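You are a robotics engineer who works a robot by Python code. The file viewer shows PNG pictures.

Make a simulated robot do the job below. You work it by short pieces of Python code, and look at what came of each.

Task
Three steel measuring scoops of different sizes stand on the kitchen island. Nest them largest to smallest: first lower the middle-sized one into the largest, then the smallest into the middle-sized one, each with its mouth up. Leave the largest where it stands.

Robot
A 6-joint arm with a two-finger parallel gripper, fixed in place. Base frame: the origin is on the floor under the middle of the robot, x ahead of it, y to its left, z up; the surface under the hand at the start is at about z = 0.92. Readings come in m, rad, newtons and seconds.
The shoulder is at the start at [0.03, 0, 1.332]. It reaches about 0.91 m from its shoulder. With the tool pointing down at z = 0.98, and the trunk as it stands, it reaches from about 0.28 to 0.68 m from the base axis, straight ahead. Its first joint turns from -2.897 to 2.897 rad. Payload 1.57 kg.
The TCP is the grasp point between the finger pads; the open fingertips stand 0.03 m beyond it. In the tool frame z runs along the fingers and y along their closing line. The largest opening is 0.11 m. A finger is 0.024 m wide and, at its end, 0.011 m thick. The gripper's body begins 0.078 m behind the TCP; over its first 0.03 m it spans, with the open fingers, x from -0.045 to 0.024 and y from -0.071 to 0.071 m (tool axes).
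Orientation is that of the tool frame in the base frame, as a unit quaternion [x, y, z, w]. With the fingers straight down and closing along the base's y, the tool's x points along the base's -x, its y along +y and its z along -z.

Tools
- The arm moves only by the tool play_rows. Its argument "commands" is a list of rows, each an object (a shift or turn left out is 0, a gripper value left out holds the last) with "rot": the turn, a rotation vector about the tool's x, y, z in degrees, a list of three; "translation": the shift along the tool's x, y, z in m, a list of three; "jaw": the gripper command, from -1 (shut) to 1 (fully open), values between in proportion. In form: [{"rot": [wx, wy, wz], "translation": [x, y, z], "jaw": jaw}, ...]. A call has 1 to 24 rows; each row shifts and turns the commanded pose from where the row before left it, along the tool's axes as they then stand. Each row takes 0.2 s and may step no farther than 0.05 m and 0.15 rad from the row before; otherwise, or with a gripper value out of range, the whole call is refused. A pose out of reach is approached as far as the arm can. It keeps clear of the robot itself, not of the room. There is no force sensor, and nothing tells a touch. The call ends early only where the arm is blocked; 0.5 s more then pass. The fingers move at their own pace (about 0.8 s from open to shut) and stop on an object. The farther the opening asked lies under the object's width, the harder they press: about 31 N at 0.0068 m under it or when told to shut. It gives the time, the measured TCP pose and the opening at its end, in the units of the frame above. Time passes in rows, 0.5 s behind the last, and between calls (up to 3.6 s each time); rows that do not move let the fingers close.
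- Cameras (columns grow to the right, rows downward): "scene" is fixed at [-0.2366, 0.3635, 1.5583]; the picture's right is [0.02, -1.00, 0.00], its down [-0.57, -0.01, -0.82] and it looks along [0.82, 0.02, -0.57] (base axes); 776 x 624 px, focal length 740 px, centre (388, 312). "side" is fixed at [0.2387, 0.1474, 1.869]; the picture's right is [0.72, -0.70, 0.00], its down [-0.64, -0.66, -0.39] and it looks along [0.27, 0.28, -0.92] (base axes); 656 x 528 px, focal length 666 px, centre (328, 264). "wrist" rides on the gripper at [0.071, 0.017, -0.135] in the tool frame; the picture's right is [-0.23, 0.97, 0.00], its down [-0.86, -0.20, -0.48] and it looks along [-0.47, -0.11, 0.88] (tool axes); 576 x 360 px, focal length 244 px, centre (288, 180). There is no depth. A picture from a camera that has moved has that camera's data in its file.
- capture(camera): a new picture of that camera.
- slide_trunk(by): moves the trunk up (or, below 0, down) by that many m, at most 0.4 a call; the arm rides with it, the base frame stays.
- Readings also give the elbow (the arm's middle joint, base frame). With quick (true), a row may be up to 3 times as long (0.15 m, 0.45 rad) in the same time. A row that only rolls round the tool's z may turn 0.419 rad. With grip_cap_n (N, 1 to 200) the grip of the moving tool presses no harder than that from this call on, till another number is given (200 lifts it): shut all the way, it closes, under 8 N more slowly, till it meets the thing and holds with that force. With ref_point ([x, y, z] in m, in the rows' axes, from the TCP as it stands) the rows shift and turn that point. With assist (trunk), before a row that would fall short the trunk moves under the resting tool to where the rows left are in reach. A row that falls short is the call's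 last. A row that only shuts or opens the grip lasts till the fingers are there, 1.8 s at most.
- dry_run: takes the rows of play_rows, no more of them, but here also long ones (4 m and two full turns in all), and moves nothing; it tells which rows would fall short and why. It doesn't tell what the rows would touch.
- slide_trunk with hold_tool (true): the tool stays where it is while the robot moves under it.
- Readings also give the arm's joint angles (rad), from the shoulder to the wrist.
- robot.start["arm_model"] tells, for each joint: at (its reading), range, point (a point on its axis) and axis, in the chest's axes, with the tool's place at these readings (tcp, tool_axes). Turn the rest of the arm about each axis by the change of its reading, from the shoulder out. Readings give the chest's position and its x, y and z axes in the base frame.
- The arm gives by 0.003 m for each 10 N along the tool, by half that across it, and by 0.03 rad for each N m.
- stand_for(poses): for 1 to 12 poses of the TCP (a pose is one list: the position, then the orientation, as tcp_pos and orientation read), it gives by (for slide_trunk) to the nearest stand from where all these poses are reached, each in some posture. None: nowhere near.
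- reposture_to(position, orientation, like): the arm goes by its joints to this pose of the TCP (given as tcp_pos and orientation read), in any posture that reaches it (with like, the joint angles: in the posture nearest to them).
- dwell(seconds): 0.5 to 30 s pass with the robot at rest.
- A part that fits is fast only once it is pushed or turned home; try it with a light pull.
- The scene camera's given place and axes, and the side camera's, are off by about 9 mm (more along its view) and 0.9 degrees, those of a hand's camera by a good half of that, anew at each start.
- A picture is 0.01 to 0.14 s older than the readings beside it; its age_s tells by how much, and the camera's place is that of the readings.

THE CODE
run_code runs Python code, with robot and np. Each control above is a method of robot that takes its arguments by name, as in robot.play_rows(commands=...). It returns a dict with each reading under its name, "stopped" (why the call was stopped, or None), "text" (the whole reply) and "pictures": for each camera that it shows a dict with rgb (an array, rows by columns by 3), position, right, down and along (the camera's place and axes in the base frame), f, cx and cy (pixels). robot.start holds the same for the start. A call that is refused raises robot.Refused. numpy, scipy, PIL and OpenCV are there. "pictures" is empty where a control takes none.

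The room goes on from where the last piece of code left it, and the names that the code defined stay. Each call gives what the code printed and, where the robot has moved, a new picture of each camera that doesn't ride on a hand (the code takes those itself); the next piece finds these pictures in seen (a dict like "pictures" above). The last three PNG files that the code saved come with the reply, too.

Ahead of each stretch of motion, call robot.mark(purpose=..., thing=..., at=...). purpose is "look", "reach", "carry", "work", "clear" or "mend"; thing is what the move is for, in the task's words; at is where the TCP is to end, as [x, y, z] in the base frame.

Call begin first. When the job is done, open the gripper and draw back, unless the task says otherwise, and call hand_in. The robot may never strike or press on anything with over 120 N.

Request:
begin()

```text
The code runs in /workdir/runs/start0.
clock: 0.0
tcp_pos: [0.5358, 0.0607, 1.2193]
orientation: [0.001, 1.0, -0.001, 0.0]
grip_width: 0.1101
joint angles: [-0.12, 0.586, 0.0, 1.538, -0.328, 1.196, -0.209]
elbow: [0.2494, 0.0277, 1.5982]
trunk travel left (down, up): [-0.325, 0.265]
chest position: [0.0003, -0.0004, 1.332]
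chest axes: [[1.0, 0.0004, 0.0], [-0.0004, 1.0, 0.0], [0.0, 0.0, 1.0]]
at 0 s; pictures: scene, side
```

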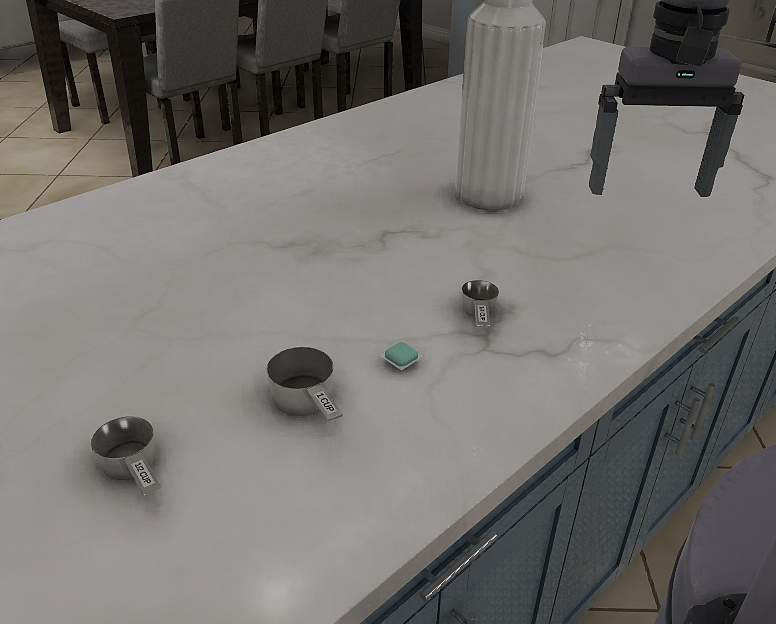

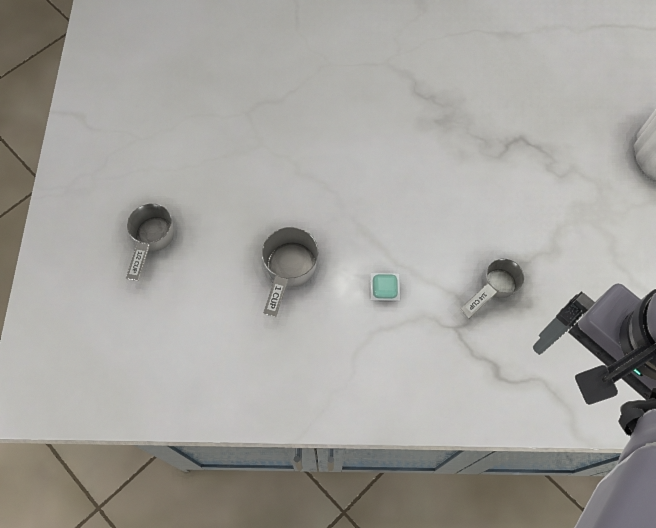

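```python
from PIL import Image
import cv2, json
print({k:v for k,v in robot.start.items() if k not in('pictures',)})
P=robot.start['pictures']
for k,v in P.items(): print(k,{a:b for a,b in v.items() if a!='rgb'})
w=robot.capture(camera='wrist')
print(w['text'])
W0=w['pictures']['wrist']
print({a:b for a,b in W0.items() if a!='rgb'})
Image.fromarray(W0['rgb']).resize((1152,720),Image.LANCZOS).save('w0.png')
def crop(p,box,s,name):
    im=Image.fromarray(p['rgb']).crop(box); im=im.resize((im.width*s,im.height*s),Image.BICUBIC); im.save(name); return im
crop(P['scene'],(70,260,530,520),3,'a.png')
crop(P['side'],(110,180,550,340),3,'b.png')
```

```text
{'stopped': None, 'text': 'clock: 0.0\ntcp_pos: [0.5358, 0.0607, 1.2193]\norientation: [0.001, 1.0, -0.001, 0.0]\ngrip_width: 0.1101\njoint angles: [-0.12, 0.586, 0.0, 1.538, -0.328, 1.196, -0.209]\nelbow: [0.2494, 0.0277, 1.5982]\ntrunk travel left (down, up): [-0.325, 0.265]\nchest position: [0.0003, -0.0004, 1.332]\nchest axes: [[1.0, 0.0004, 0.0], [-0.0004, 1.0, 0.0], [0.0, 0.0, 1.0]]', 'clock': 0.0, 'tcp_pos': [0.5358, 0.0607, 1.2193], 'orientation': [0.001, 1.0, -0.001, 0.0], 'grip_width': 0.1101, 'joint angles': [-0.12, 0.586, 0.0, 1.538, -0.328, 1.196, -0.209], 'elbow': [0.2494, 0.0277, 1.5982], 'trunk travel left (down, up)': [-0.325, 0.265], 'chest position': [0.0003, -0.0004, 1.332], 'chest axes': [[1.0, 0.0004, 0.0], [-0.0004, 1.0, 0.0], [0.0, 0.0, 1.0]], 'arm_model': {'at': [-0.11973, 0.58556, 0.0, 1.53746, -0.32812, 1.1959, -0.20874], 'range': [[-2.86234, 2.86234], [-1.46608, 2.05949], [0.0, 0.0], [0.03491, 2.56563], [-2.86234, 2.86234], [-2.86234, 2.86234], [-3.00197, 3.00197]], 'point': [[0.03, 0.0, -0.1619], [0.03, 0.0, 0.0], [0.0865, 0.0068, 0.0858], [0.2485, 0.0263, 0.2658], [0.3533, 0.0389, 0.2437], [0.5353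, 0.0608, 0.1307], [0.5353, 0.0608, 0.0607]], 'axis': [[0.0, 0.0, -1.0], [-0.1194, 0.9928, 0.0], [0.0, 0.0, 0.0], [-0.1194, 0.9928, 0.0], [0.8452, 0.1017, -0.5246], [0.1795, 0.8472, -0.5], [0.0001, 0.0002, -1.0]], 'slides': [False, False, False, False, False, False, False], 'tcp': [0.5354, 0.0608, -0.1123], 'tool_axes': [[-1.0, 0.0, -0.0001], [0.0, 1.0, 0.0002], [0.0001, 0.0002, -1.0]]}}
scene {'position': array([-0.2366,  0.3635,  1.5583]), 'right': array([ 0.0244, -0.9997,  0.    ]), 'down': array([-0.568 , -0.0138, -0.8229]), 'along': array([ 0.8227,  0.0201, -0.5681]), 'f': 739.7, 'cx': 388.0, 'cy': 312.0, 'age_s': 0.049}
wrist {'position': array([0.4645, 0.0782, 1.3551]), 'right': array([ 2.269e-01,  9.739e-01, -3.000e-04]), 'down': array([ 0.8544, -0.1989,  0.4799]), 'along': array([ 0.4673, -0.1091, -0.8773]), 'f': 244.2, 'cx': 288.0, 'cy': 180.0, 'age_s': 0.056}
side {'position': array([0.2387, 0.1474, 1.869 ]), 'right': array([ 0.7186, -0.6954,  0.    ]), 'down': array([-0.6391, -0.6605, -0.394 ]), 'along': array([ 0.274 ,  0.2832, -0.9191]), 'f': 665.7, 'cx': 328.0, 'cy': 264.0, 'age_s': 0.039}
taken
{'position': array([0.4645, 0.0782, 1.3551]), 'right': array([ 2.269e-01,  9.739e-01, -3.000e-04]), 'down': array([ 0.8544, -0.1989,  0.4799]), 'along': array([ 0.4673, -0.1091, -0.8773]), 'f': 244.2, 'cx': 288.0, 'cy': 180.0, 'age_s': 0.056}
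at 0 s; pictures: w0.png, a.png, b.png
```

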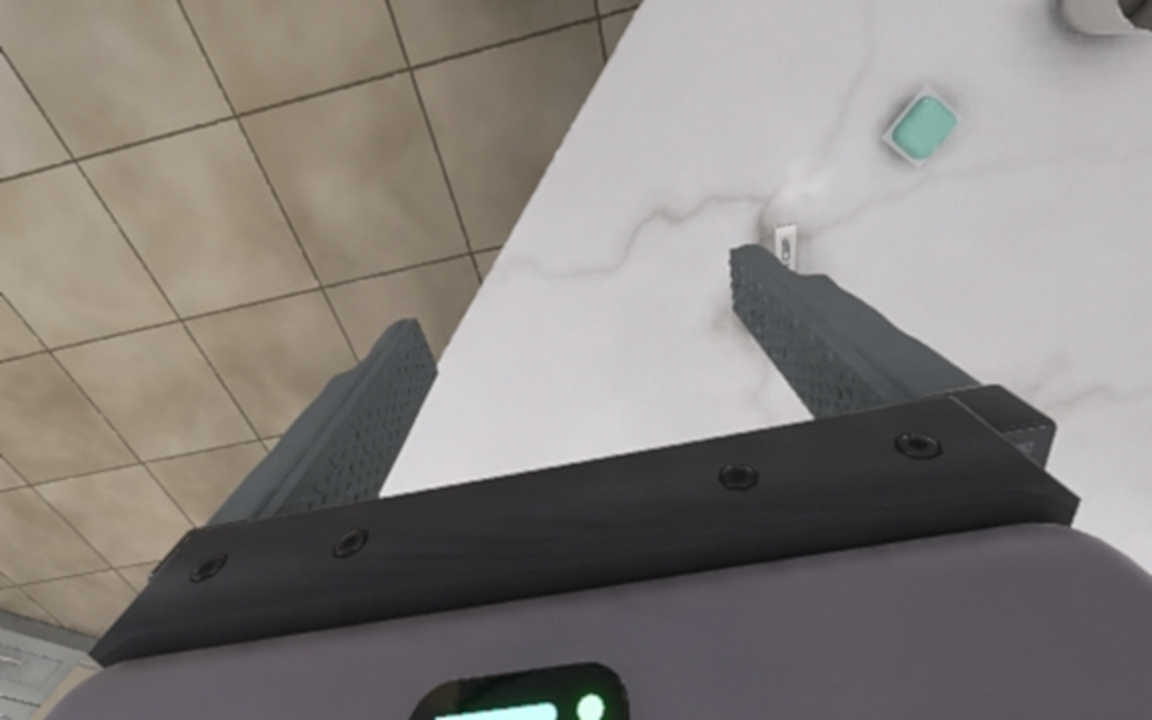

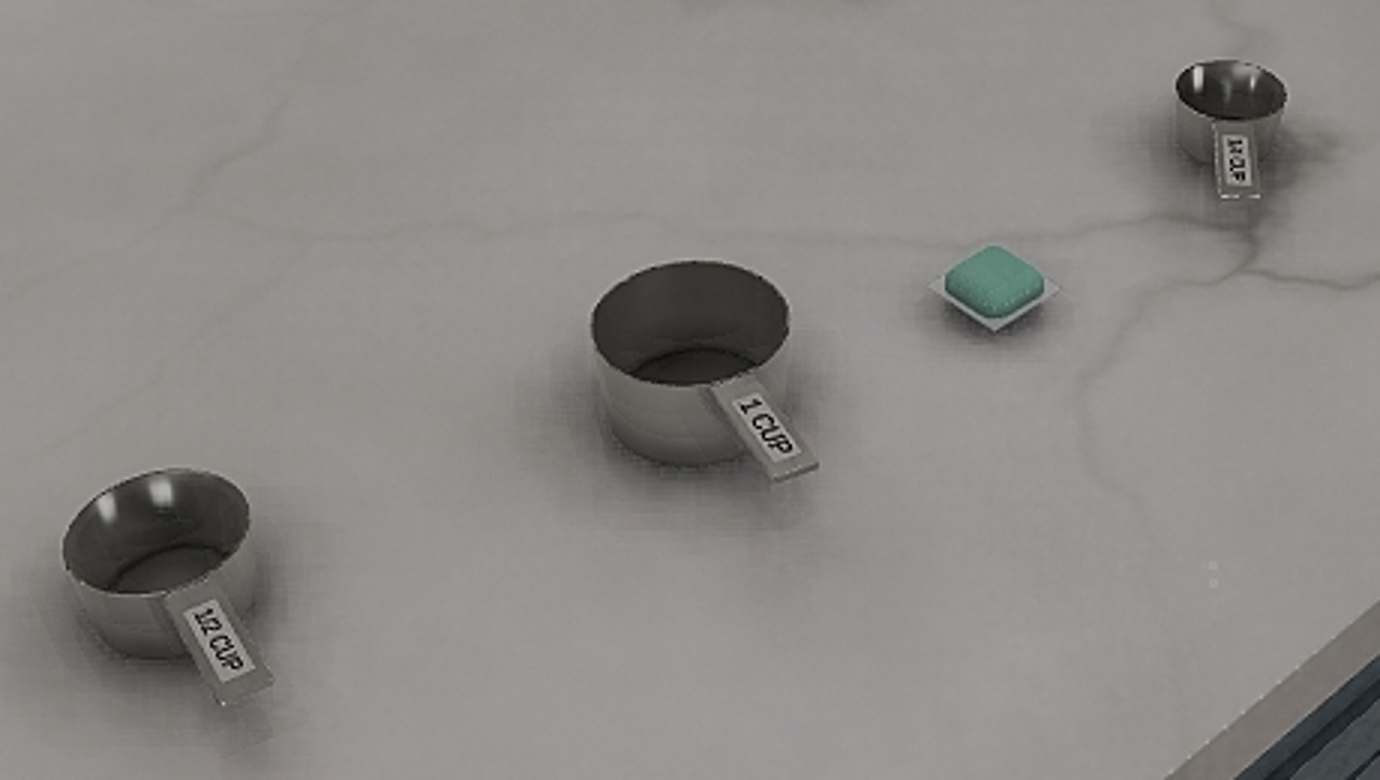

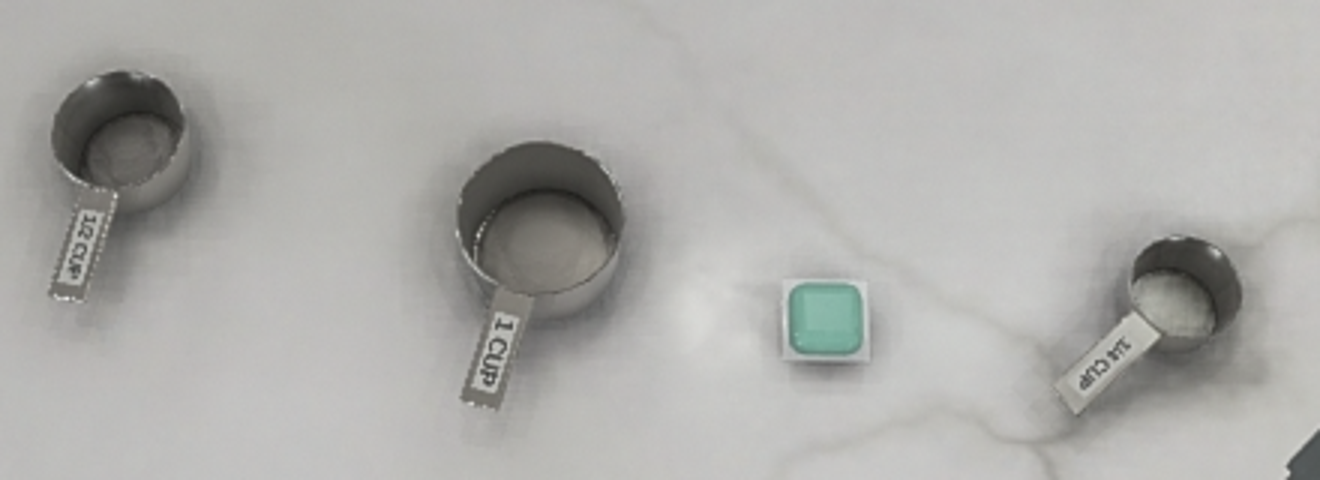

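```python
def grid(p,cx,cy,h=50,s=8):
    box=(cx-h,cy-h,cx+h,cy+h)
    im=np.array(Image.fromarray(p['rgb']).crop(box).resize((2*h*s,2*h*s),Image.BICUBIC)).copy()
    for u in range((box[0]//10+1)*10,box[2],10):
        x=int((u-box[0])*s); cv2.line(im,(x,0),(x,12),(255,255,0),1); cv2.putText(im,str(u),(x-14,26),0,0.45,(255,255,0),1)
    for v in range((box[1]//10+1)*10,box[3],10):
        y=int((v-box[1])*s); cv2.line(im,(0,y),(12,y),(255,255,0),1); cv2.putText(im,str(v),(14,y+5),0,0.45,(255,255,0),1)
    return im
Image.fromarray(np.hstack([grid(P['scene'],128,455),grid(P['side'],148,242)])).save('a.png')
Image.fromarray(np.hstack([grid(P['scene'],304,382),grid(P['side'],288,272)])).save('b.png')
Image.fromarray(np.hstack([grid(P['scene'],480,304),grid(P['side'],494,288)])).save('c.png')
```

```text
at 0 s; pictures: a.png, b.png, c.png
```

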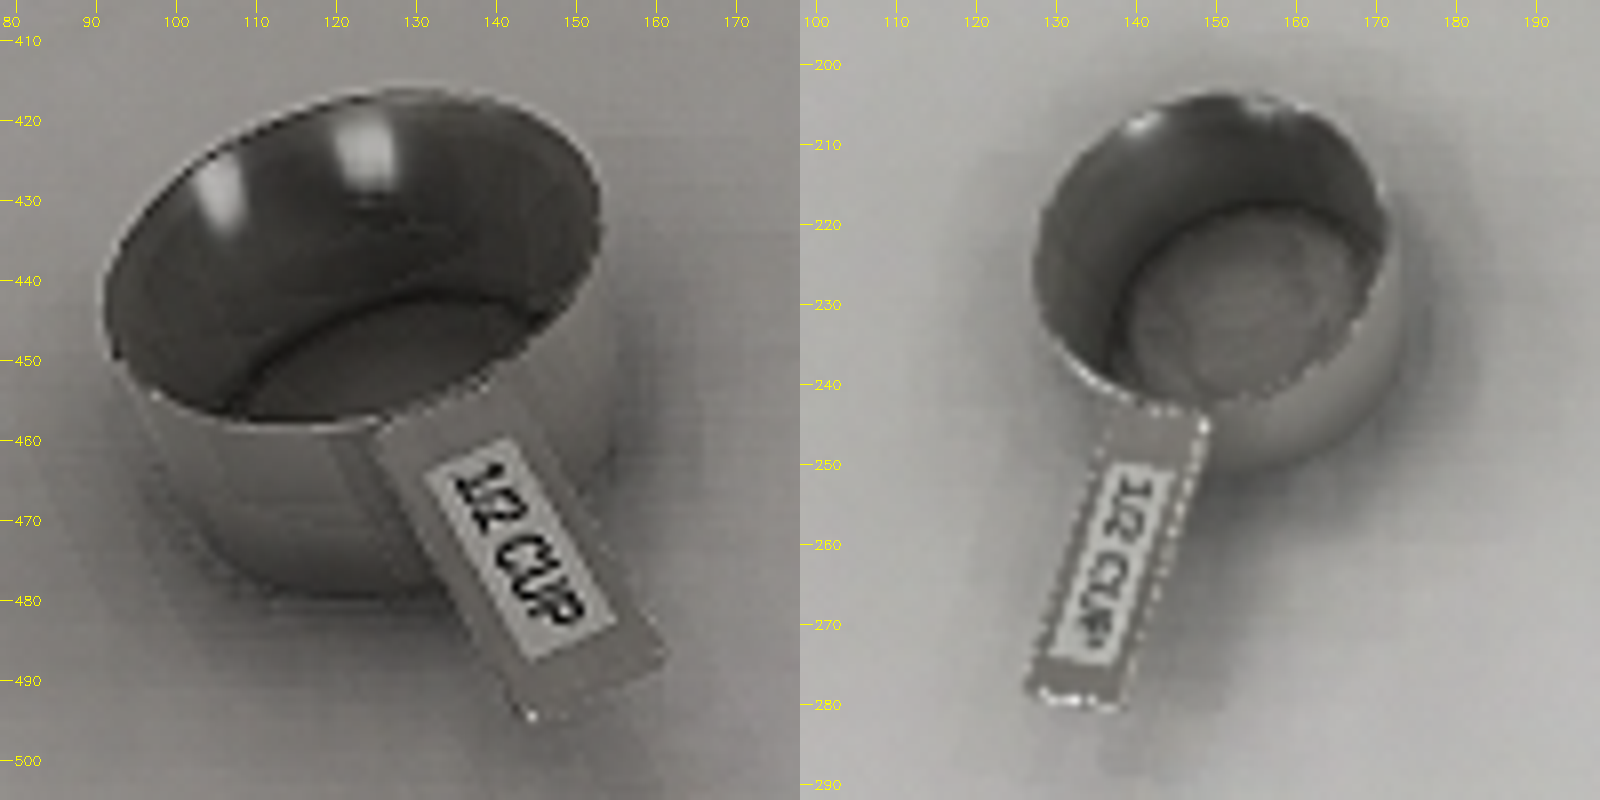

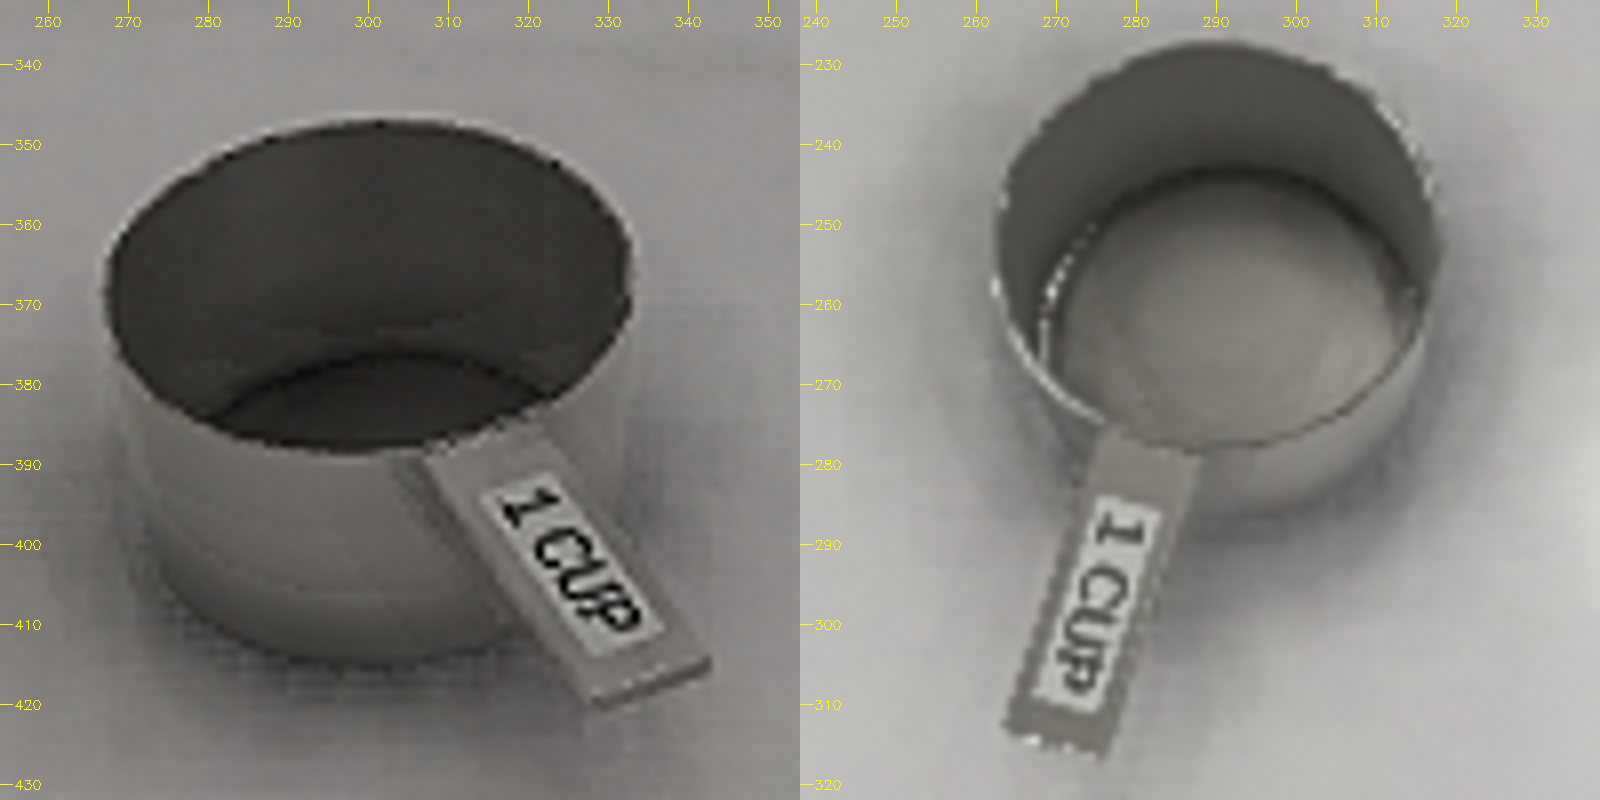

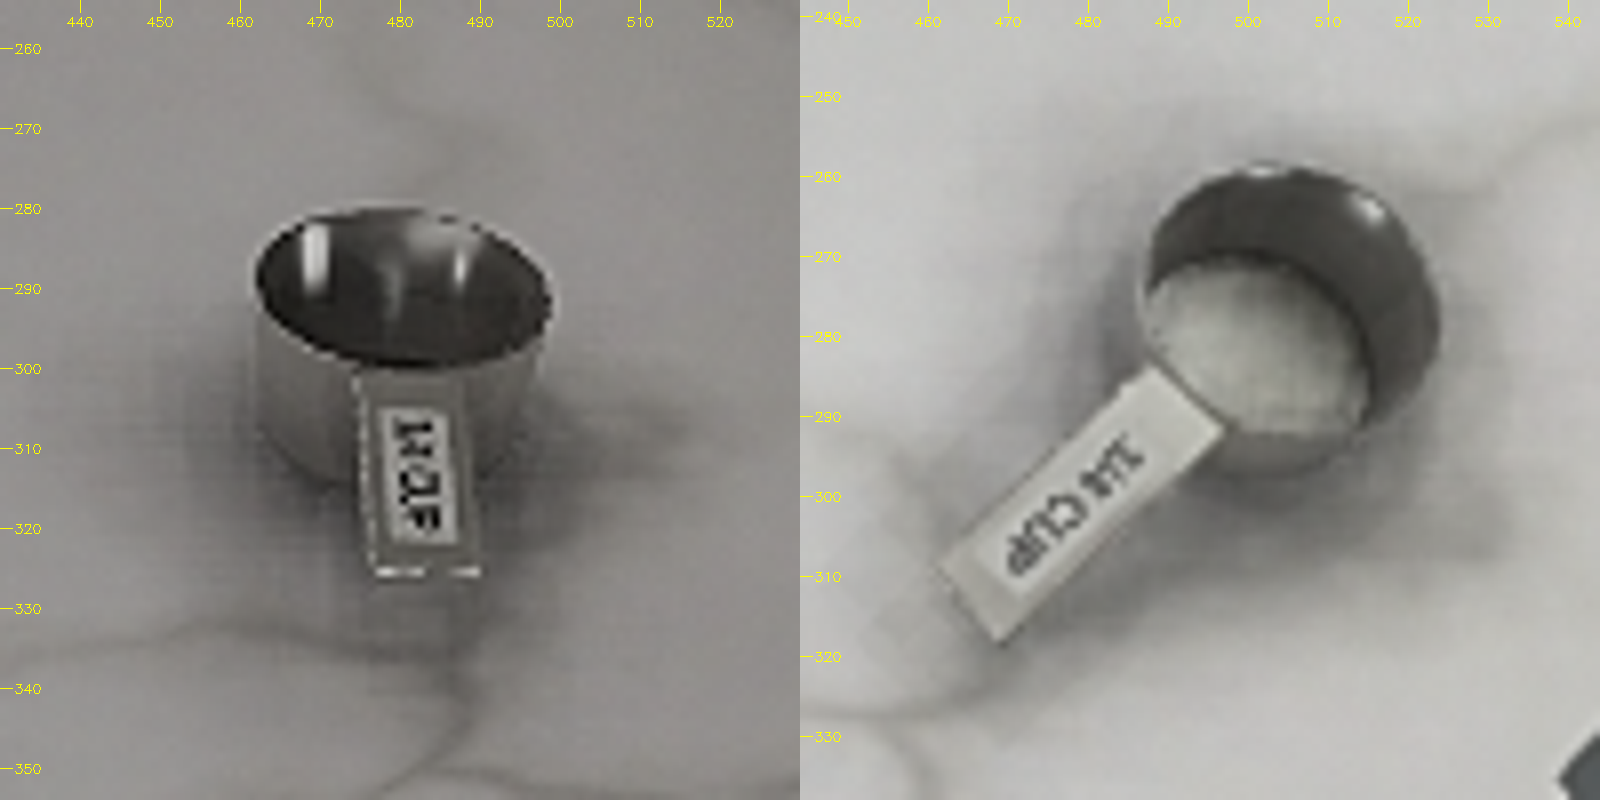

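```python
from scipy.spatial.transform import Rotation as Rot
def proj(c,X):
    X=np.atleast_2d(X)-c['position']; z=X@c['along']
    return np.stack([c['cx']+c['f']*(X@c['right'])/z, c['cy']+c['f']*(X@c['down'])/z],-1)
def ray(c,uv):
    d=c['along']+c['right']*(uv[0]-c['cx'])/c['f']+c['down']*(uv[1]-c['cy'])/c['f']; return d/np.linalg.norm(d)
def onz(c,uv,z):
    d=ray(c,uv); return c['position']+d*(z-c['position'][2])/d[2]
T=np.array(robot.start['tcp_pos']); R0=Rot.from_quat(robot.start['orientation'])
for sy in(1,-1):
  for x in(-.012,.012):
    for y in (.055,.066):
      X=T+R0.apply([x,sy*y,.03]); print(x,sy*y,proj(P['scene'],X).round(1),proj(P['side'],X).round(1),proj(W0,X).round(1))
Image.fromarray(np.hstack([grid(P['scene'],610,160),grid(P['scene'],710,160)])).save('a.png')
Image.fromarray(np.hstack([grid(P['side'],560,325),grid(W0,430,90)])).save('b.png')
Image.fromarray(np.hstack([grid(P['scene'],400,355,25,16),grid(P['side'],385,287,25,16)])).save('c.png')
```

```text
-0.012 0.055 [[620.3 191.5]] [[560.2 350.7]] [[363.  158.6]]
-0.012 0.066 [[610.6 191.5]] [[551.9 343.4]] [[378.1 155.5]]
0.012 0.055 [[625.2 200.8]] [[545.8 366.2]] [[360.2 127.6]]
0.012 0.066 [[615.4 200.7]] [[537.5 358.8]] [[376.3 124.1]]
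-0.012 -0.055 [[716.9 192.5]] [[647.  427.1]] [[222.2 187.6]]
-0.012 -0.066 [[726.6 192.6]] [[656.1 435.1]] [[209.1 190.3]]
0.012 -0.055 [[724.2 201.8]] [[632.8 444.1]] [[210.8 160.4]]
0.012 -0.066 [[734.1 201.9]] [[642.  452.3]] [[197.  163.5]]
at 0 s; pictures: a.png, b.png, c.png
```

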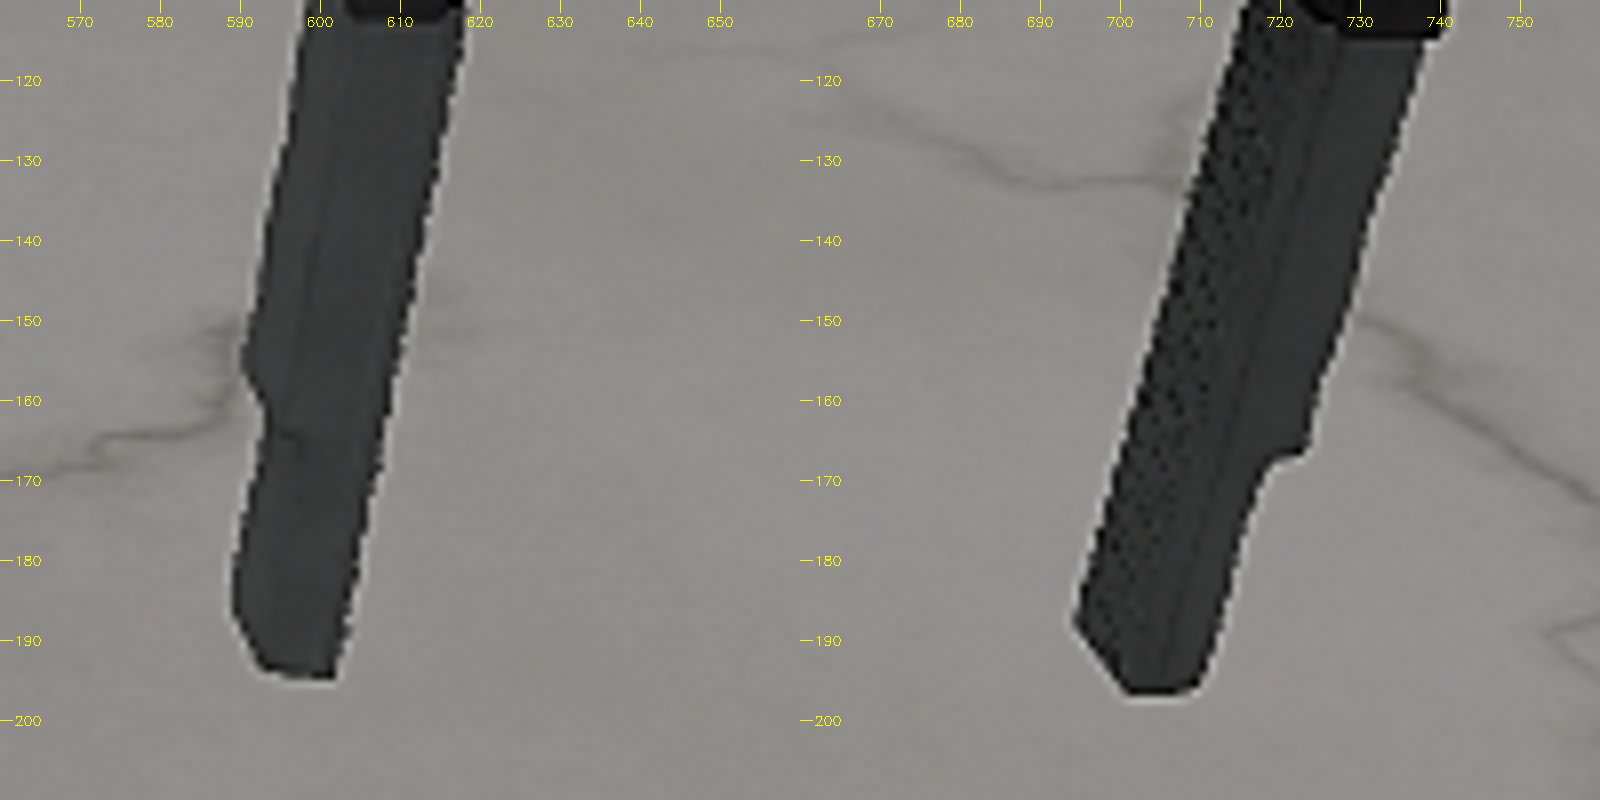

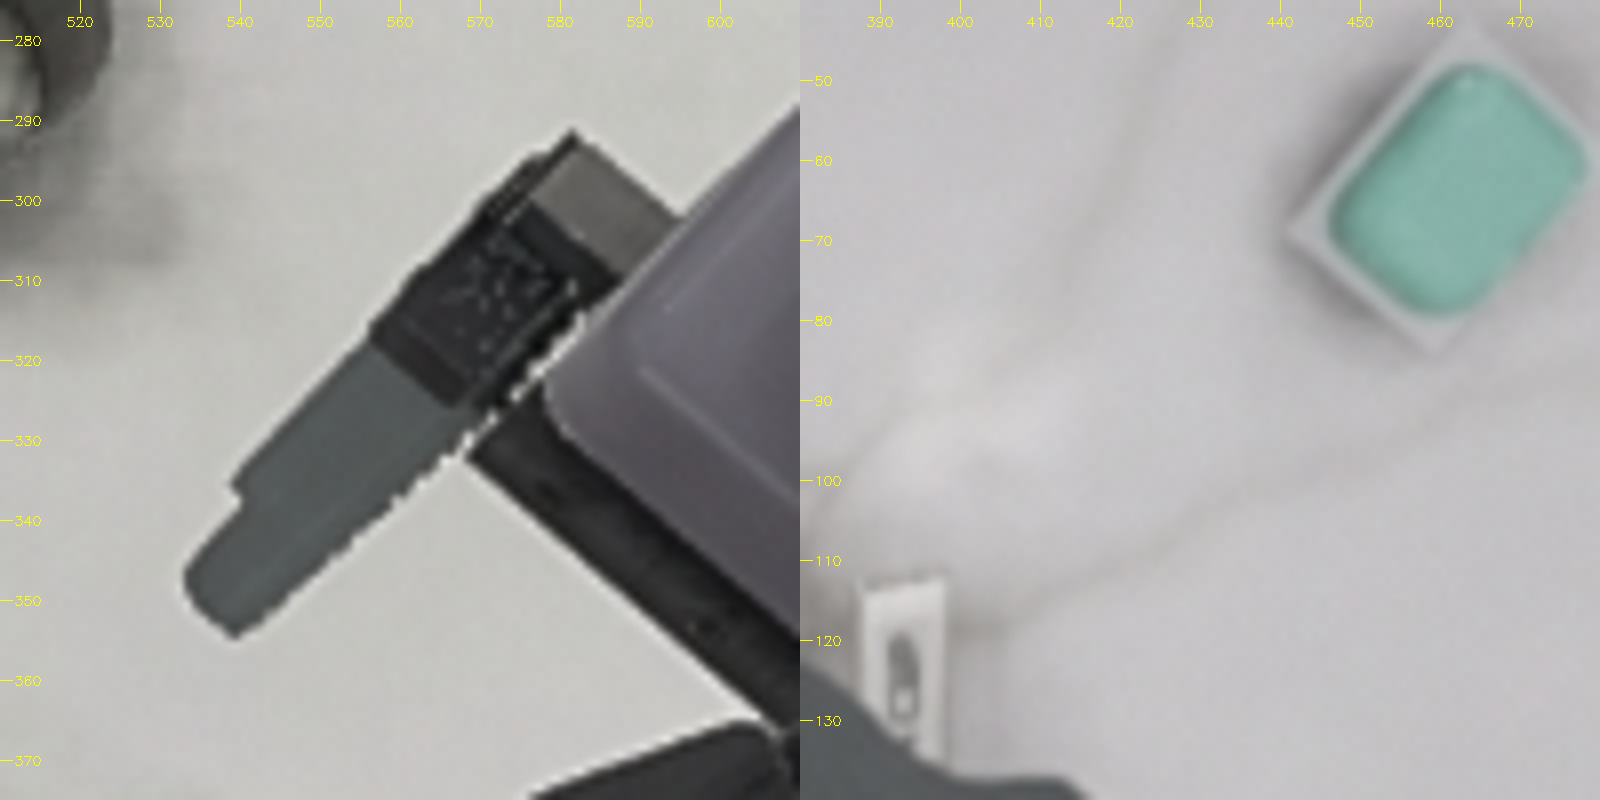

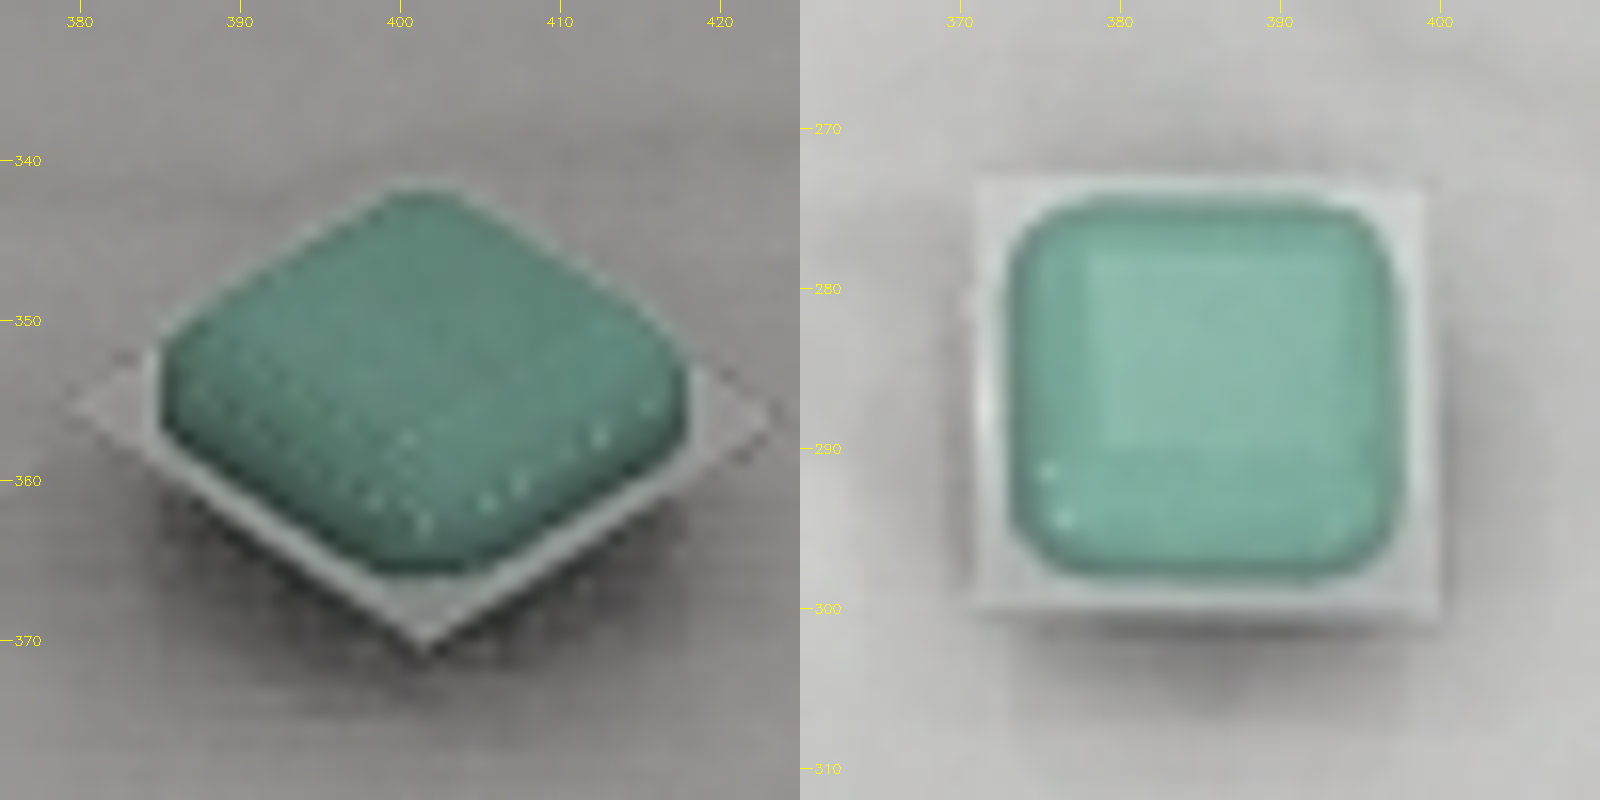

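```python
from scipy.optimize import least_squares
def sc(o,pts,s=8,dx=0): return np.array([[o[0]+(x-dx)/s,o[1]+y/s] for x,y in pts])
def corr(c,p,frameR=None):
    c=dict(c); M=np.stack([c['right'],c['down'],c['along']],1)
    U,_,Vt=np.linalg.svd(M); M=U@Vt
    c['position']=c['position']+M@p[:3]
    M=M@Rot.from_rotvec(p[3:6]).as_matrix()
    c['right'],c['down'],c['along']=M.T
    return c
views={'scene':('scene',P['scene']),'side':('side',P['side']),'w0':('wrist',W0)}
rims=[ # view, scoop, pts
('scene','M',sc((78,405),[(101,300),(130,228),(250,135),(420,90),(540,120),(602,210),(560,315),(480,385),(280,425),(160,397),(113,352)])),
('side','M',sc((98,192),[(1032,265),(1060,185),(1140,120),(1230,94),(1310,115),(1370,175),(1390,240),(1355,330),(1280,390),(1160,408),(1085,370)],dx=800)),
('scene','L',sc((254,332),[(104,290),(140,210),(250,142),(390,118),(520,145),(605,205),(633,280),(600,360),(540,410),(340,453),(210,425),(130,360)])),
('side','L',sc((238,222),[(995,260),(1020,165),(1100,78),(1215,42),(1330,72),(1410,150),(1440,250),(1415,345),(1330,425),(1230,447),(1070,400),(1015,335)],dx=800)),
('scene','S',sc((430,254),[(253,280),(290,232),(390,207),(480,228),(540,270),(555,305),(520,350),(430,370),(330,355),(272,320)])),
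('side','S',sc((444,238),[(1143,290),(1165,220),(1220,175),(1280,163),(1360,190),(1420,250),(1440,320),(1420,385),(1360,425),(1290,435)],dx=800))]
obs=[] # view, point name, uv, sigma
def add(v,names,uv,s=0.5):
    for n,u in zip(names,uv): obs.append((v,n,np.array(u,float),s))
add('scene',['Me1','Me2','Ml1','Ml2','Ml3','Ml4'],sc((78,405),[(530,716),(667,652),(425,470),(508,437),(617,620),(533,660)]))
add('side',['Me1','Me2','Ml1','Ml2','Ml3','Ml4'],sc((98,192),[(1026,692),(1122,710),(1112,460),(1174,470),(1112,665),(1050,652)],dx=800))
add('scene',['Le1','Le2','Ll1','Ll2','Ll3','Ll4'],sc((254,332),[(596,701),(711,658),(482,492),(555,470),(664,632),(592,655)]))
add('side',['Le1','Le2','Ll1','Ll2','Ll3','Ll4'],sc((238,222),[(1003,732),(1103,757),(1098,493),(1160,505),(1098,713),(1035,697)],dx=800))
add('scene',['Se1','Se2','Sr1'],sc((430,254),[(372,574),(482,574),(355,370)]))
add('side',['Se1','Se2','Sr1'],sc((444,238),[(941,570),(1001,643),(1155,365)],dx=800))
add('w0',['Se1','Se2'],[(398.2,112.3),(388,113.8)])
add('scene',['d1','d2','d3'],[(379.3,355.3),(401.5,370.3),(423.3,356)])
add('side',['d1','d2','d3','d4'],[(371,273),(371,300.3),(400.2,300.7),(399.2,273.3)])
add('w0',['d2','d3','d4'],[(463.7,43.2),(440.8,68.8),(459.3,84.2)])
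known=[]
def addk(v,T,R,loc,uv,s): known.append((v,T+R.apply(loc),np.array(uv,float),s))
for loc,uv in [((.012,.055,.03),(602,195)),((.012,.066,.03),(592.5,194)),((-.012,.066,.03),(589,186)),((-.012,-.055,.03),(694.3,187.7)),((.012,-.055,.03),(701,196.8)),((.012,-.066,.03),(710,196.2))]: addk('scene',T,R0,loc,uv,1.5)
for loc,uv in [((.012,.055,.03),(539.5,354.5)),((.012,.066,.03),(533,347))]: addk('side',T,R0,loc,uv,1.5)
for loc,uv in [((.012,.055,.03),(365.5,124.5)),((-.012,.055,.03),(366.5,154.5)),((-.012,-.055,.03),(218.5,186)),((.012,-.055,.03),(208,159.5))]: addk('w0',T,R0,loc,uv,2)
def tri(cs,uvs):
    A=np.zeros((3,3));b=np.zeros(3)
    for c,uv in zip(cs,uvs):
        d=ray(c,uv);M=np.eye(3)-np.outer(d,d);A+=M;b+=M@c['position']
    return np.linalg.solve(A,b)
def rimres(c,C,uv):
    # distance in px from circle C=(x,y,z,r)
    out=[]
    for u in uv:
        X=onz(c,u,C[2]); d=X[:2]-C[:2]; n=np.linalg.norm(d)
        Y=np.r_[C[:2]+d/n*C[3],C[2]]; t=np.r_[-d[1],d[0],0]/n*1e-3
        a,b=proj(c,[Y,Y+t]); tt=(b-a)/np.linalg.norm(b-a); e=u-a
        out.append(e[0]*tt[1]-e[1]*tt[0])
    return np.array(out)
def BA(extra=None,verbose=True):
    names=sorted({o[1] for o in obs}); cn=sorted({r[1] for r in rims})
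    x0=[np.zeros(18)]
    for n in names:
        oo=[o for o in obs if o[1]==n]; x0.append(tri([views[o[0]][1] for o in oo],[o[2] for o in oo]))
    for n in cn:
        r=[r for r in rims if r[1]==n][0]; x0.append(np.r_[onz(views[r[0]][1],r[2].mean(0),.96),.035])
    x0=np.concatenate(x0+[[0.92]])
    def unpack(x):
        cp={'scene':x[:6],'side':x[6:12],'wrist':x[12:18]}
        cams={k:corr(c,cp[t]) for k,(t,c) in views.items()}
        pts={n:x[18+3*i:21+3*i] for i,n in enumerate(names)}
        o=18+3*len(names); C={n:x[o+4*i:o+4*i+4] for i,n in enumerate(cn)}
        return cp,cams,pts,C,x[-1]
    def f(x):
        cp,cams,pts,C,zt=unpack(x); r=[]
        s=np.array([.005,.005,.008,.011,.011,.011])
        r+= [cp['scene']/s,cp['side']/s,cp['wrist']/(s*.6),[(zt-.92)/.005]]
        for v,n,uv,s in obs: r.append((proj(cams[v],pts[n])[0]-uv)/s)
        for v,X,uv,s in known: r.append((proj(cams[v],X)[0]-uv)/s)
        for v,n,uv in rims: r.append(rimres(cams[v],C[n],uv)/.5)
        for n in names:
            if n.startswith('t'): r.append([(pts[n][2]-zt)/.0003])
        if extra: r+=extra(cams,pts,C,zt)
        return np.concatenate(r)
    s=least_squares(f,x0,loss='soft_l1',x_scale=.01)
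    out=unpack(s.x)
    if verbose:
        print('cost',s.cost,len(s.fun),'zt',out[4])
        for k,v in out[0].items(): print(k,(v[:3]*1000).round(1),np.degrees(v[3:]).round(2))
        for k,v in out[2].items(): print(k,v.round(4),[ (o[0],(proj(out[1][o[0]],v)[0]-o[2]).round(1).tolist()) for o in obs if o[1]==k])
        for k,v in out[3].items(): print(k,v.round(4))
    return out
cp,cams,pts,C,zt=BA()
def rect(c,z,x0=.15,x1=.95,y0=-.05,y1=.9,s=1000):
    xs=np.arange(x1,x0,-1/s); ys=np.arange(y1,y0,-1/s)
    Xg,Yg=np.meshgrid(xs,ys,indexing='ij')
    uv=proj(c,np.stack([Xg.ravel(),Yg.ravel(),np.full(Xg.size,z)],1)).reshape(*Xg.shape,2).astype(np.float32)-.5
    return cv2.remap(c['rgb'],uv[...,0],uv[...,1],cv2.INTER_CUBIC)
def enh(im):
    g=cv2.cvtColor(im,cv2.COLOR_RGB2GRAY).astype(np.float32); g=cv2.GaussianBlur(g,(0,0),1.5)
    b=cv2.GaussianBlur(g,(0,0),12); return np.clip(128+(g-b)/(b+5)*1500,0,255).astype(np.uint8)
ims=[enh(rect(cams[k],.92)) for k in ('scene','side','w0')]
Image.fromarray(np.stack(ims,-1)).save('a.png')
```

```text
cost 27.23748208978786 193 zt 0.92
scene [4.5 1.9 0.5] [-0.54  1.38 -0.49]
side [-1.2  8.9  1.5] [-0.14  0.6   0.25]
wrist [-0.3  1.2  7. ] [ 0.12 -0.09 -0.  ]
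Le1 [0.387  0.421  0.9637] [('scene', [0.0, 0.0]), ('side', [-0.0, -0.1])]
Le2 [0.3965 0.4051 0.9637] [('scene', [0.0, 0.0]), ('side', [-0.0, -0.0])]
Ll1 [0.4295 0.4416 0.9656] [('scene', [-0.2, -0.1]), ('side', [0.1, 0.3])]
Ll2 [0.4357 0.4315 0.965 ] [('scene', [-0.5, -0.2]), ('side', [0.3, 0.8])]
Ll3 [0.4016 0.412  0.9638] [('scene', [0.2, 0.1]), ('side', [-0.1, -0.2])]
Ll4 [0.3955 0.422  0.9646] [('scene', [0.2, 0.1]), ('side', [-0.2, -0.3])]
Me1 [0.2814 0.6056 0.9519] [('scene', [-0.1, -0.0]), ('side', [0.1, 0.1])]
Me2 [0.2918 0.5902 0.9528] [('scene', [0.0, 0.0]), ('side', [-0.0, -0.0])]
Ml1 [0.3216 0.6305 0.9542] [('scene', [-0.0, -0.0]), ('side', [0.0, 0.0])]
Ml2 [0.3287 0.6214 0.9533] [('scene', [0.0, 0.0]), ('side', [-0.0, -0.0])]
Ml3 [0.2959 0.5977 0.9542] [('scene', [-0.0, -0.0]), ('side', [0.0, 0.1])]
Ml4 [0.2892 0.6072 0.9539] [('scene', [-0.3, -0.1]), ('side', [0.2, 0.4])]
Se1 [0.6006 0.2298 0.9465] [('scene', [0.3, 0.0]), ('side', [-0.5, -0.3]), ('w0', [-0.2, 0.1])]
Se2 [0.5971 0.2119 0.9499] [('scene', [-0.2, -0.1]), ('side', [0.2, -0.2]), ('w0', [-0.4, -0.5])]
Sr1 [0.6582 0.2279 0.9504] [('scene', [0.5, 0.1]), ('side', [-0.2, -0.4])]
d1 [0.5539 0.3655 0.9271] [('scene', [-0.2, -0.1]), ('side', [0.1, 0.2])]
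d2 [0.5232 0.3352 0.9268] [('scene', [-0.1, 0.0]), ('side', [0.3, -0.4]), ('w0', [-0.2, -0.5])]
d3 [0.553  0.3043 0.9276] [('scene', [0.7, 0.3]), ('side', [-0.1, -0.2]), ('w0', [0.4, 0.2])]
d4 [0.5841 0.3354 0.9263] [('side', [-0.2, 0.3]), ('w0', [0.2, 0.4])]
L [0.4792 0.4631 0.9648 0.041 ]
M [0.3622 0.6523 0.9536 0.0335]
S [0.6856 0.2177 0.9507 0.0274]
at 0 s; pictures: a.png
```

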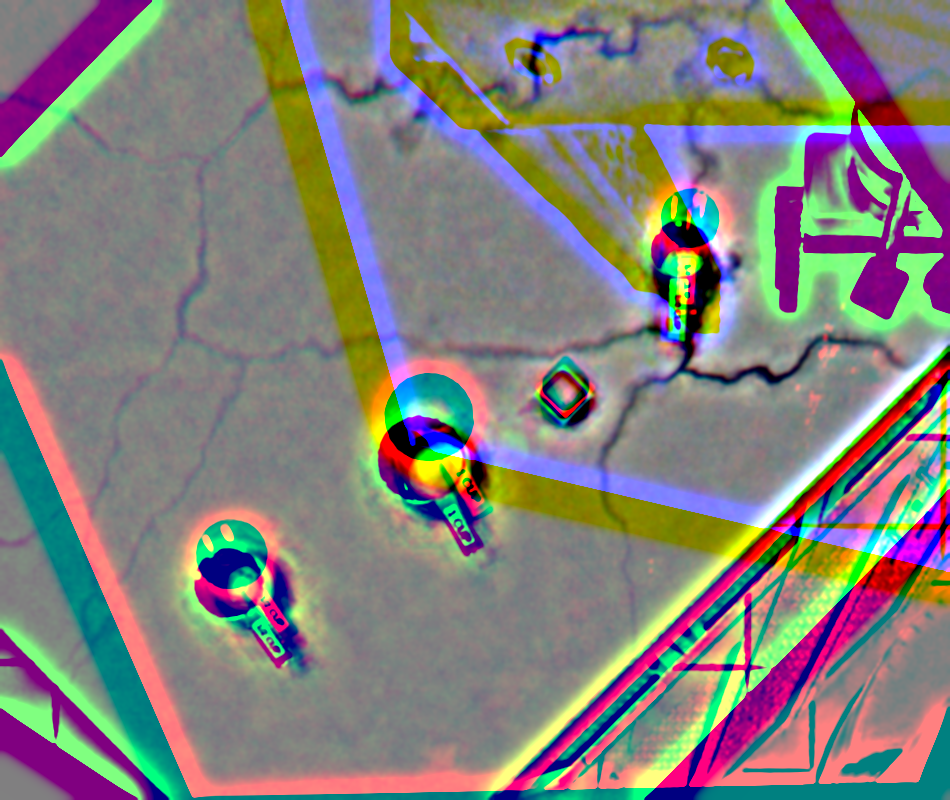

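```python
def patch(c,X,z,h,s=1000):
    return rect(c,z,X[0]-h,X[0]+h-1e-9,X[1]-h,X[1]+h-1e-9,s)
def hp(im):
    g=cv2.cvtColor(im,cv2.COLOR_RGB2GRAY).astype(np.float32); g=cv2.GaussianBlur(g,(0,0),1.5); b=cv2.GaussianBlur(g,(0,0),8); return (g-b)/(b+5)
def match(ca,cb,X,z,h=.03,m=.01):
    A=hp(patch(ca,X,z,h+m+.01)); B=hp(patch(cb,X,z,h+m+.01)); k=int(round(m*1000))
    A=A[10+k:-10-k,10+k:-10-k]; B=B[10:-10,10:-10]
    r=cv2.matchTemplate(B,A,cv2.TM_CCOEFF_NORMED); i,j=np.unravel_index(r.argmax(),r.shape)
    if min(i,j)==0 or i==r.shape[0]-1 or j==r.shape[1]-1: return None,0
    di=(r[i-1,j]-r[i+1,j])/2/(r[i-1,j]-2*r[i,j]+r[i+1,j]); dj=(r[i,j-1]-r[i,j+1])/2/(r[i,j-1]-2*r[i,j]+r[i,j+1])
    return np.array([X[0]-(i+di-k)/1000,X[1]-(j+dj-k)/1000,z]),r.max()
cand=[(185,335),(205,160),(355,92),(290,88),(535,65),(630,40),(690,375),(770,372),(640,385),(605,470),(245,358),(410,125),(700,150),(820,345)]
for i,(u,v) in enumerate(cand):
    X=np.array([.95-v/1000,.9-u/1000,.92])
    Y,q=match(cams['side'],cams['scene'],X,.92)
    Z,q2=match(cams['side'],cams['w0'],X,.92) if i in(7,8,9,13) else (None,0)
    print(i,X,None if Y is None else ((Y-X)*1000).round(1),round(float(q),2),None if Z is None else ((Z-X)*1000).round(1),round(float(q2),2))
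    if q>.7:
        n='t%d'%i; add('side',[n],proj(cams['side'],X)); add('scene',[n],proj(cams['scene'],Y))
        if q2>.7: add('w0',[n],proj(cams['w0'],Z))
cp,cams,pts,C,zt=BA()
def toolR(az,lean):
    # az: direction handle->cup (deg); lean: fingers tip toward the cup
    return Rot.from_euler('z',az,degrees=True)*Rot.from_euler('y',-lean,degrees=True)*Rot.from_quat([0,1,0,0])
for lean in (0,10,15,20,25):
    for nm,p,az in (('M',[.305,.611,.97],35.7),('S',[.62,.22,.965],-2),('ML',[.463,.402,.985],75),('SL',[.42,.479,.985],-15)):
        try: r=robot.stand_for(poses=[list(p)+list(toolR(az,lean).as_quat())]); print(lean,nm,r['text'])
        except Exception as e: print(lean,nm,e)
```

```text
0 [0.615 0.715 0.92 ] [-6.5 -0.9  0. ] 0.84 None 0.0
1 [0.79  0.695 0.92 ] [-6.2 -1.8  0. ] 0.55 None 0.0
2 [0.858 0.545 0.92 ] [-5.7 -0.   0. ] 0.94 None 0.0
3 [0.862 0.61  0.92 ] [-6.4 -1.4  0. ] 0.83 None 0.0
4 [0.885 0.365 0.92 ] [-3.9  0.1  0. ] 0.97 None 0.0
5 [0.91 0.27 0.92] [-3.1 -0.1  0. ] 0.94 None 0.0
6 [0.575 0.21  0.92 ] [-1.8  0.6  0. ] 0.93 None 0.0
7 [0.578 0.13  0.92 ] [-1.1  0.3  0. ] 0.98 [ 0.7 -0.8  0. ] 0.99
8 [0.565 0.26  0.92 ] [-2.3  0.1  0. ] 0.93 [-1.1 -1.2  0. ] 0.65
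9 [0.48  0.295 0.92 ] [-2.8  0.7  0. ] 0.9 [-7.4  0.3  0. ] 0.05
10 [0.592 0.655 0.92 ] [-5.7  0.8  0. ] 0.68 None 0.0
11 [0.825 0.49  0.92 ] [-5.   0.3  0. ] 0.91 None 0.0
12 [0.8  0.2  0.92] [-0.7 -0.2  0. ] 0.88 None 0.0
13 [0.605 0.08  0.92 ] [-1.1  0.6  0. ] 0.66 [ 0.7 -1.   0. ] 0.89
cost 29.39634092349523 250 zt 0.9194649565702518
scene [8.3 1.1 1.3] [-0.5   1.16 -0.25]
side [-0.9  7.3  0.2] [-0.2   0.54  0.25]
wrist [-0.7  1.4  6.5] [0.21 0.08 0.06]
Le1 [0.3862 0.421  0.9669] [('scene', [0.0, 0.0]), ('side', [-0.0, -0.0])]
Le2 [0.3958 0.4051 0.9668] [('scene', [-0.0, -0.0]), ('side', [0.0, 0.0])]
Ll1 [0.4286 0.4414 0.9689] [('scene', [-0.3, -0.1]), ('side', [0.2, 0.3])]
Ll2 [0.4348 0.4314 0.9682] [('scene', [-0.6, -0.2]), ('side', [0.3, 0.8])]
Ll3 [0.4008 0.412  0.9669] [('scene', [0.1, 0.1]), ('side', [-0.1, -0.2])]
Ll4 [0.3947 0.4219 0.9678] [('scene', [0.2, 0.1]), ('side', [-0.1, -0.2])]
Me1 [0.2807 0.6046 0.9563] [('scene', [-0.1, -0.0]), ('side', [0.1, 0.1])]
Me2 [0.291  0.5893 0.9572] [('scene', [-0.0, -0.0]), ('side', [0.0, 0.0])]
Ml1 [0.3207 0.6295 0.9587] [('scene', [0.0, 0.0]), ('side', [-0.0, -0.0])]
Ml2 [0.3278 0.6204 0.9578] [('scene', [0.0, 0.0]), ('side', [-0.0, -0.1])]
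Ml3 [0.2951 0.5968 0.9586] [('scene', [-0.1, -0.0]), ('side', [0.0, 0.1])]
Ml4 [0.2884 0.6063 0.9583] [('scene', [-0.3, -0.1]), ('side', [0.2, 0.4])]
Se1 [0.5999 0.2305 0.9483] [('scene', [0.3, 0.0]), ('side', [-0.6, -0.3]), ('w0', [-0.2, 0.2])]
Se2 [0.5966 0.2126 0.9514] [('scene', [-0.2, -0.1]), ('side', [0.1, -0.2]), ('w0', [-0.5, -0.4])]
Sr1 [0.6577 0.2285 0.9519] [('scene', [0.5, 0.1]), ('side', [-0.2, -0.5])]
d1 [0.553  0.3659 0.9298] [('scene', [-0.1, -0.0]), ('side', [0.1, 0.1])]
d2 [0.5225 0.3357 0.9292] [('scene', [-0.0, 0.1]), ('side', [0.3, -0.5]), ('w0', [-0.1, -0.5])]
d3 [0.5522 0.3048 0.93  ] [('scene', [0.8, 0.4]), ('side', [-0.1, -0.2]), ('w0', [0.4, 0.2])]
d4 [0.5832 0.3358 0.9287] [('side', [-0.2, 0.3]), ('w0', [0.1, 0.4])]
t0 [0.6148 0.7167 0.9194] [('side', [-0.1, 0.1]), ('scene', [0.0, -0.2])]
t11 [0.8253 0.4914 0.9195] [('side', [-0.1, -0.0]), ('scene', [0.1, -0.0])]
t12 [0.8008 0.2006 0.9195] [('side', [0.2, -0.0]), ('scene', [-0.1, 0.3])]
t2 [0.8583 0.5464 0.9195] [('side', [-0.1, 0.0]), ('scene', [0.0, -0.1])]
t3 [0.8622 0.611  0.9195] [('side', [0.2, 0.2]), ('scene', [-0.2, -0.1])]
t4 [0.8855 0.366  0.9195] [('side', [0.0, 0.0]), ('scene', [-0.0, -0.0])]
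t5 [0.9105 0.2708 0.9195] [('side', [0.1, 0.1]), ('scene', [-0.1, -0.0])]
t6 [0.5753 0.2109 0.9195] [('side', [-0.0, -0.1]), ('scene', [0.1, 0.1])]
t7 [0.5785 0.1306 0.9195] [('side', [0.1, -0.1]), ('scene', [0.2, 0.1]), ('w0', [0.1, -0.1])]
t8 [0.5652 0.2607 0.9195] [('side', [0.1, 0.1]), ('scene', [-0.1, 0.0])]
t9 [0.48   0.296  0.9194] [('side', [-0.1, -0.0]), ('scene', [0.1, -0.1])]
L [0.4782 0.463  0.9682 0.0409]
M [0.3612 0.6512 0.9582 0.0334]
S [0.6852 0.2184 0.9521 0.0274]
0 M by: None
0 S by: -0.1
0 ML by: -0.1
0 SL by: -0.1
10 M by: None
10 S by: -0.1
10 ML by: -0.1
10 SL by: -0.1
15 M by: -0.1
15 S by: -0.1
15 ML by: -0.1
15 SL by: -0.1
20 M by: -0.1
20 S by: -0.1
20 ML by: 0.0
20 SL by: -0.1
25 M by: -0.1
25 S by: -0.1
25 ML by: 0.0
25 SL by: -0.1
at 0 s; pictures: scene, side
```

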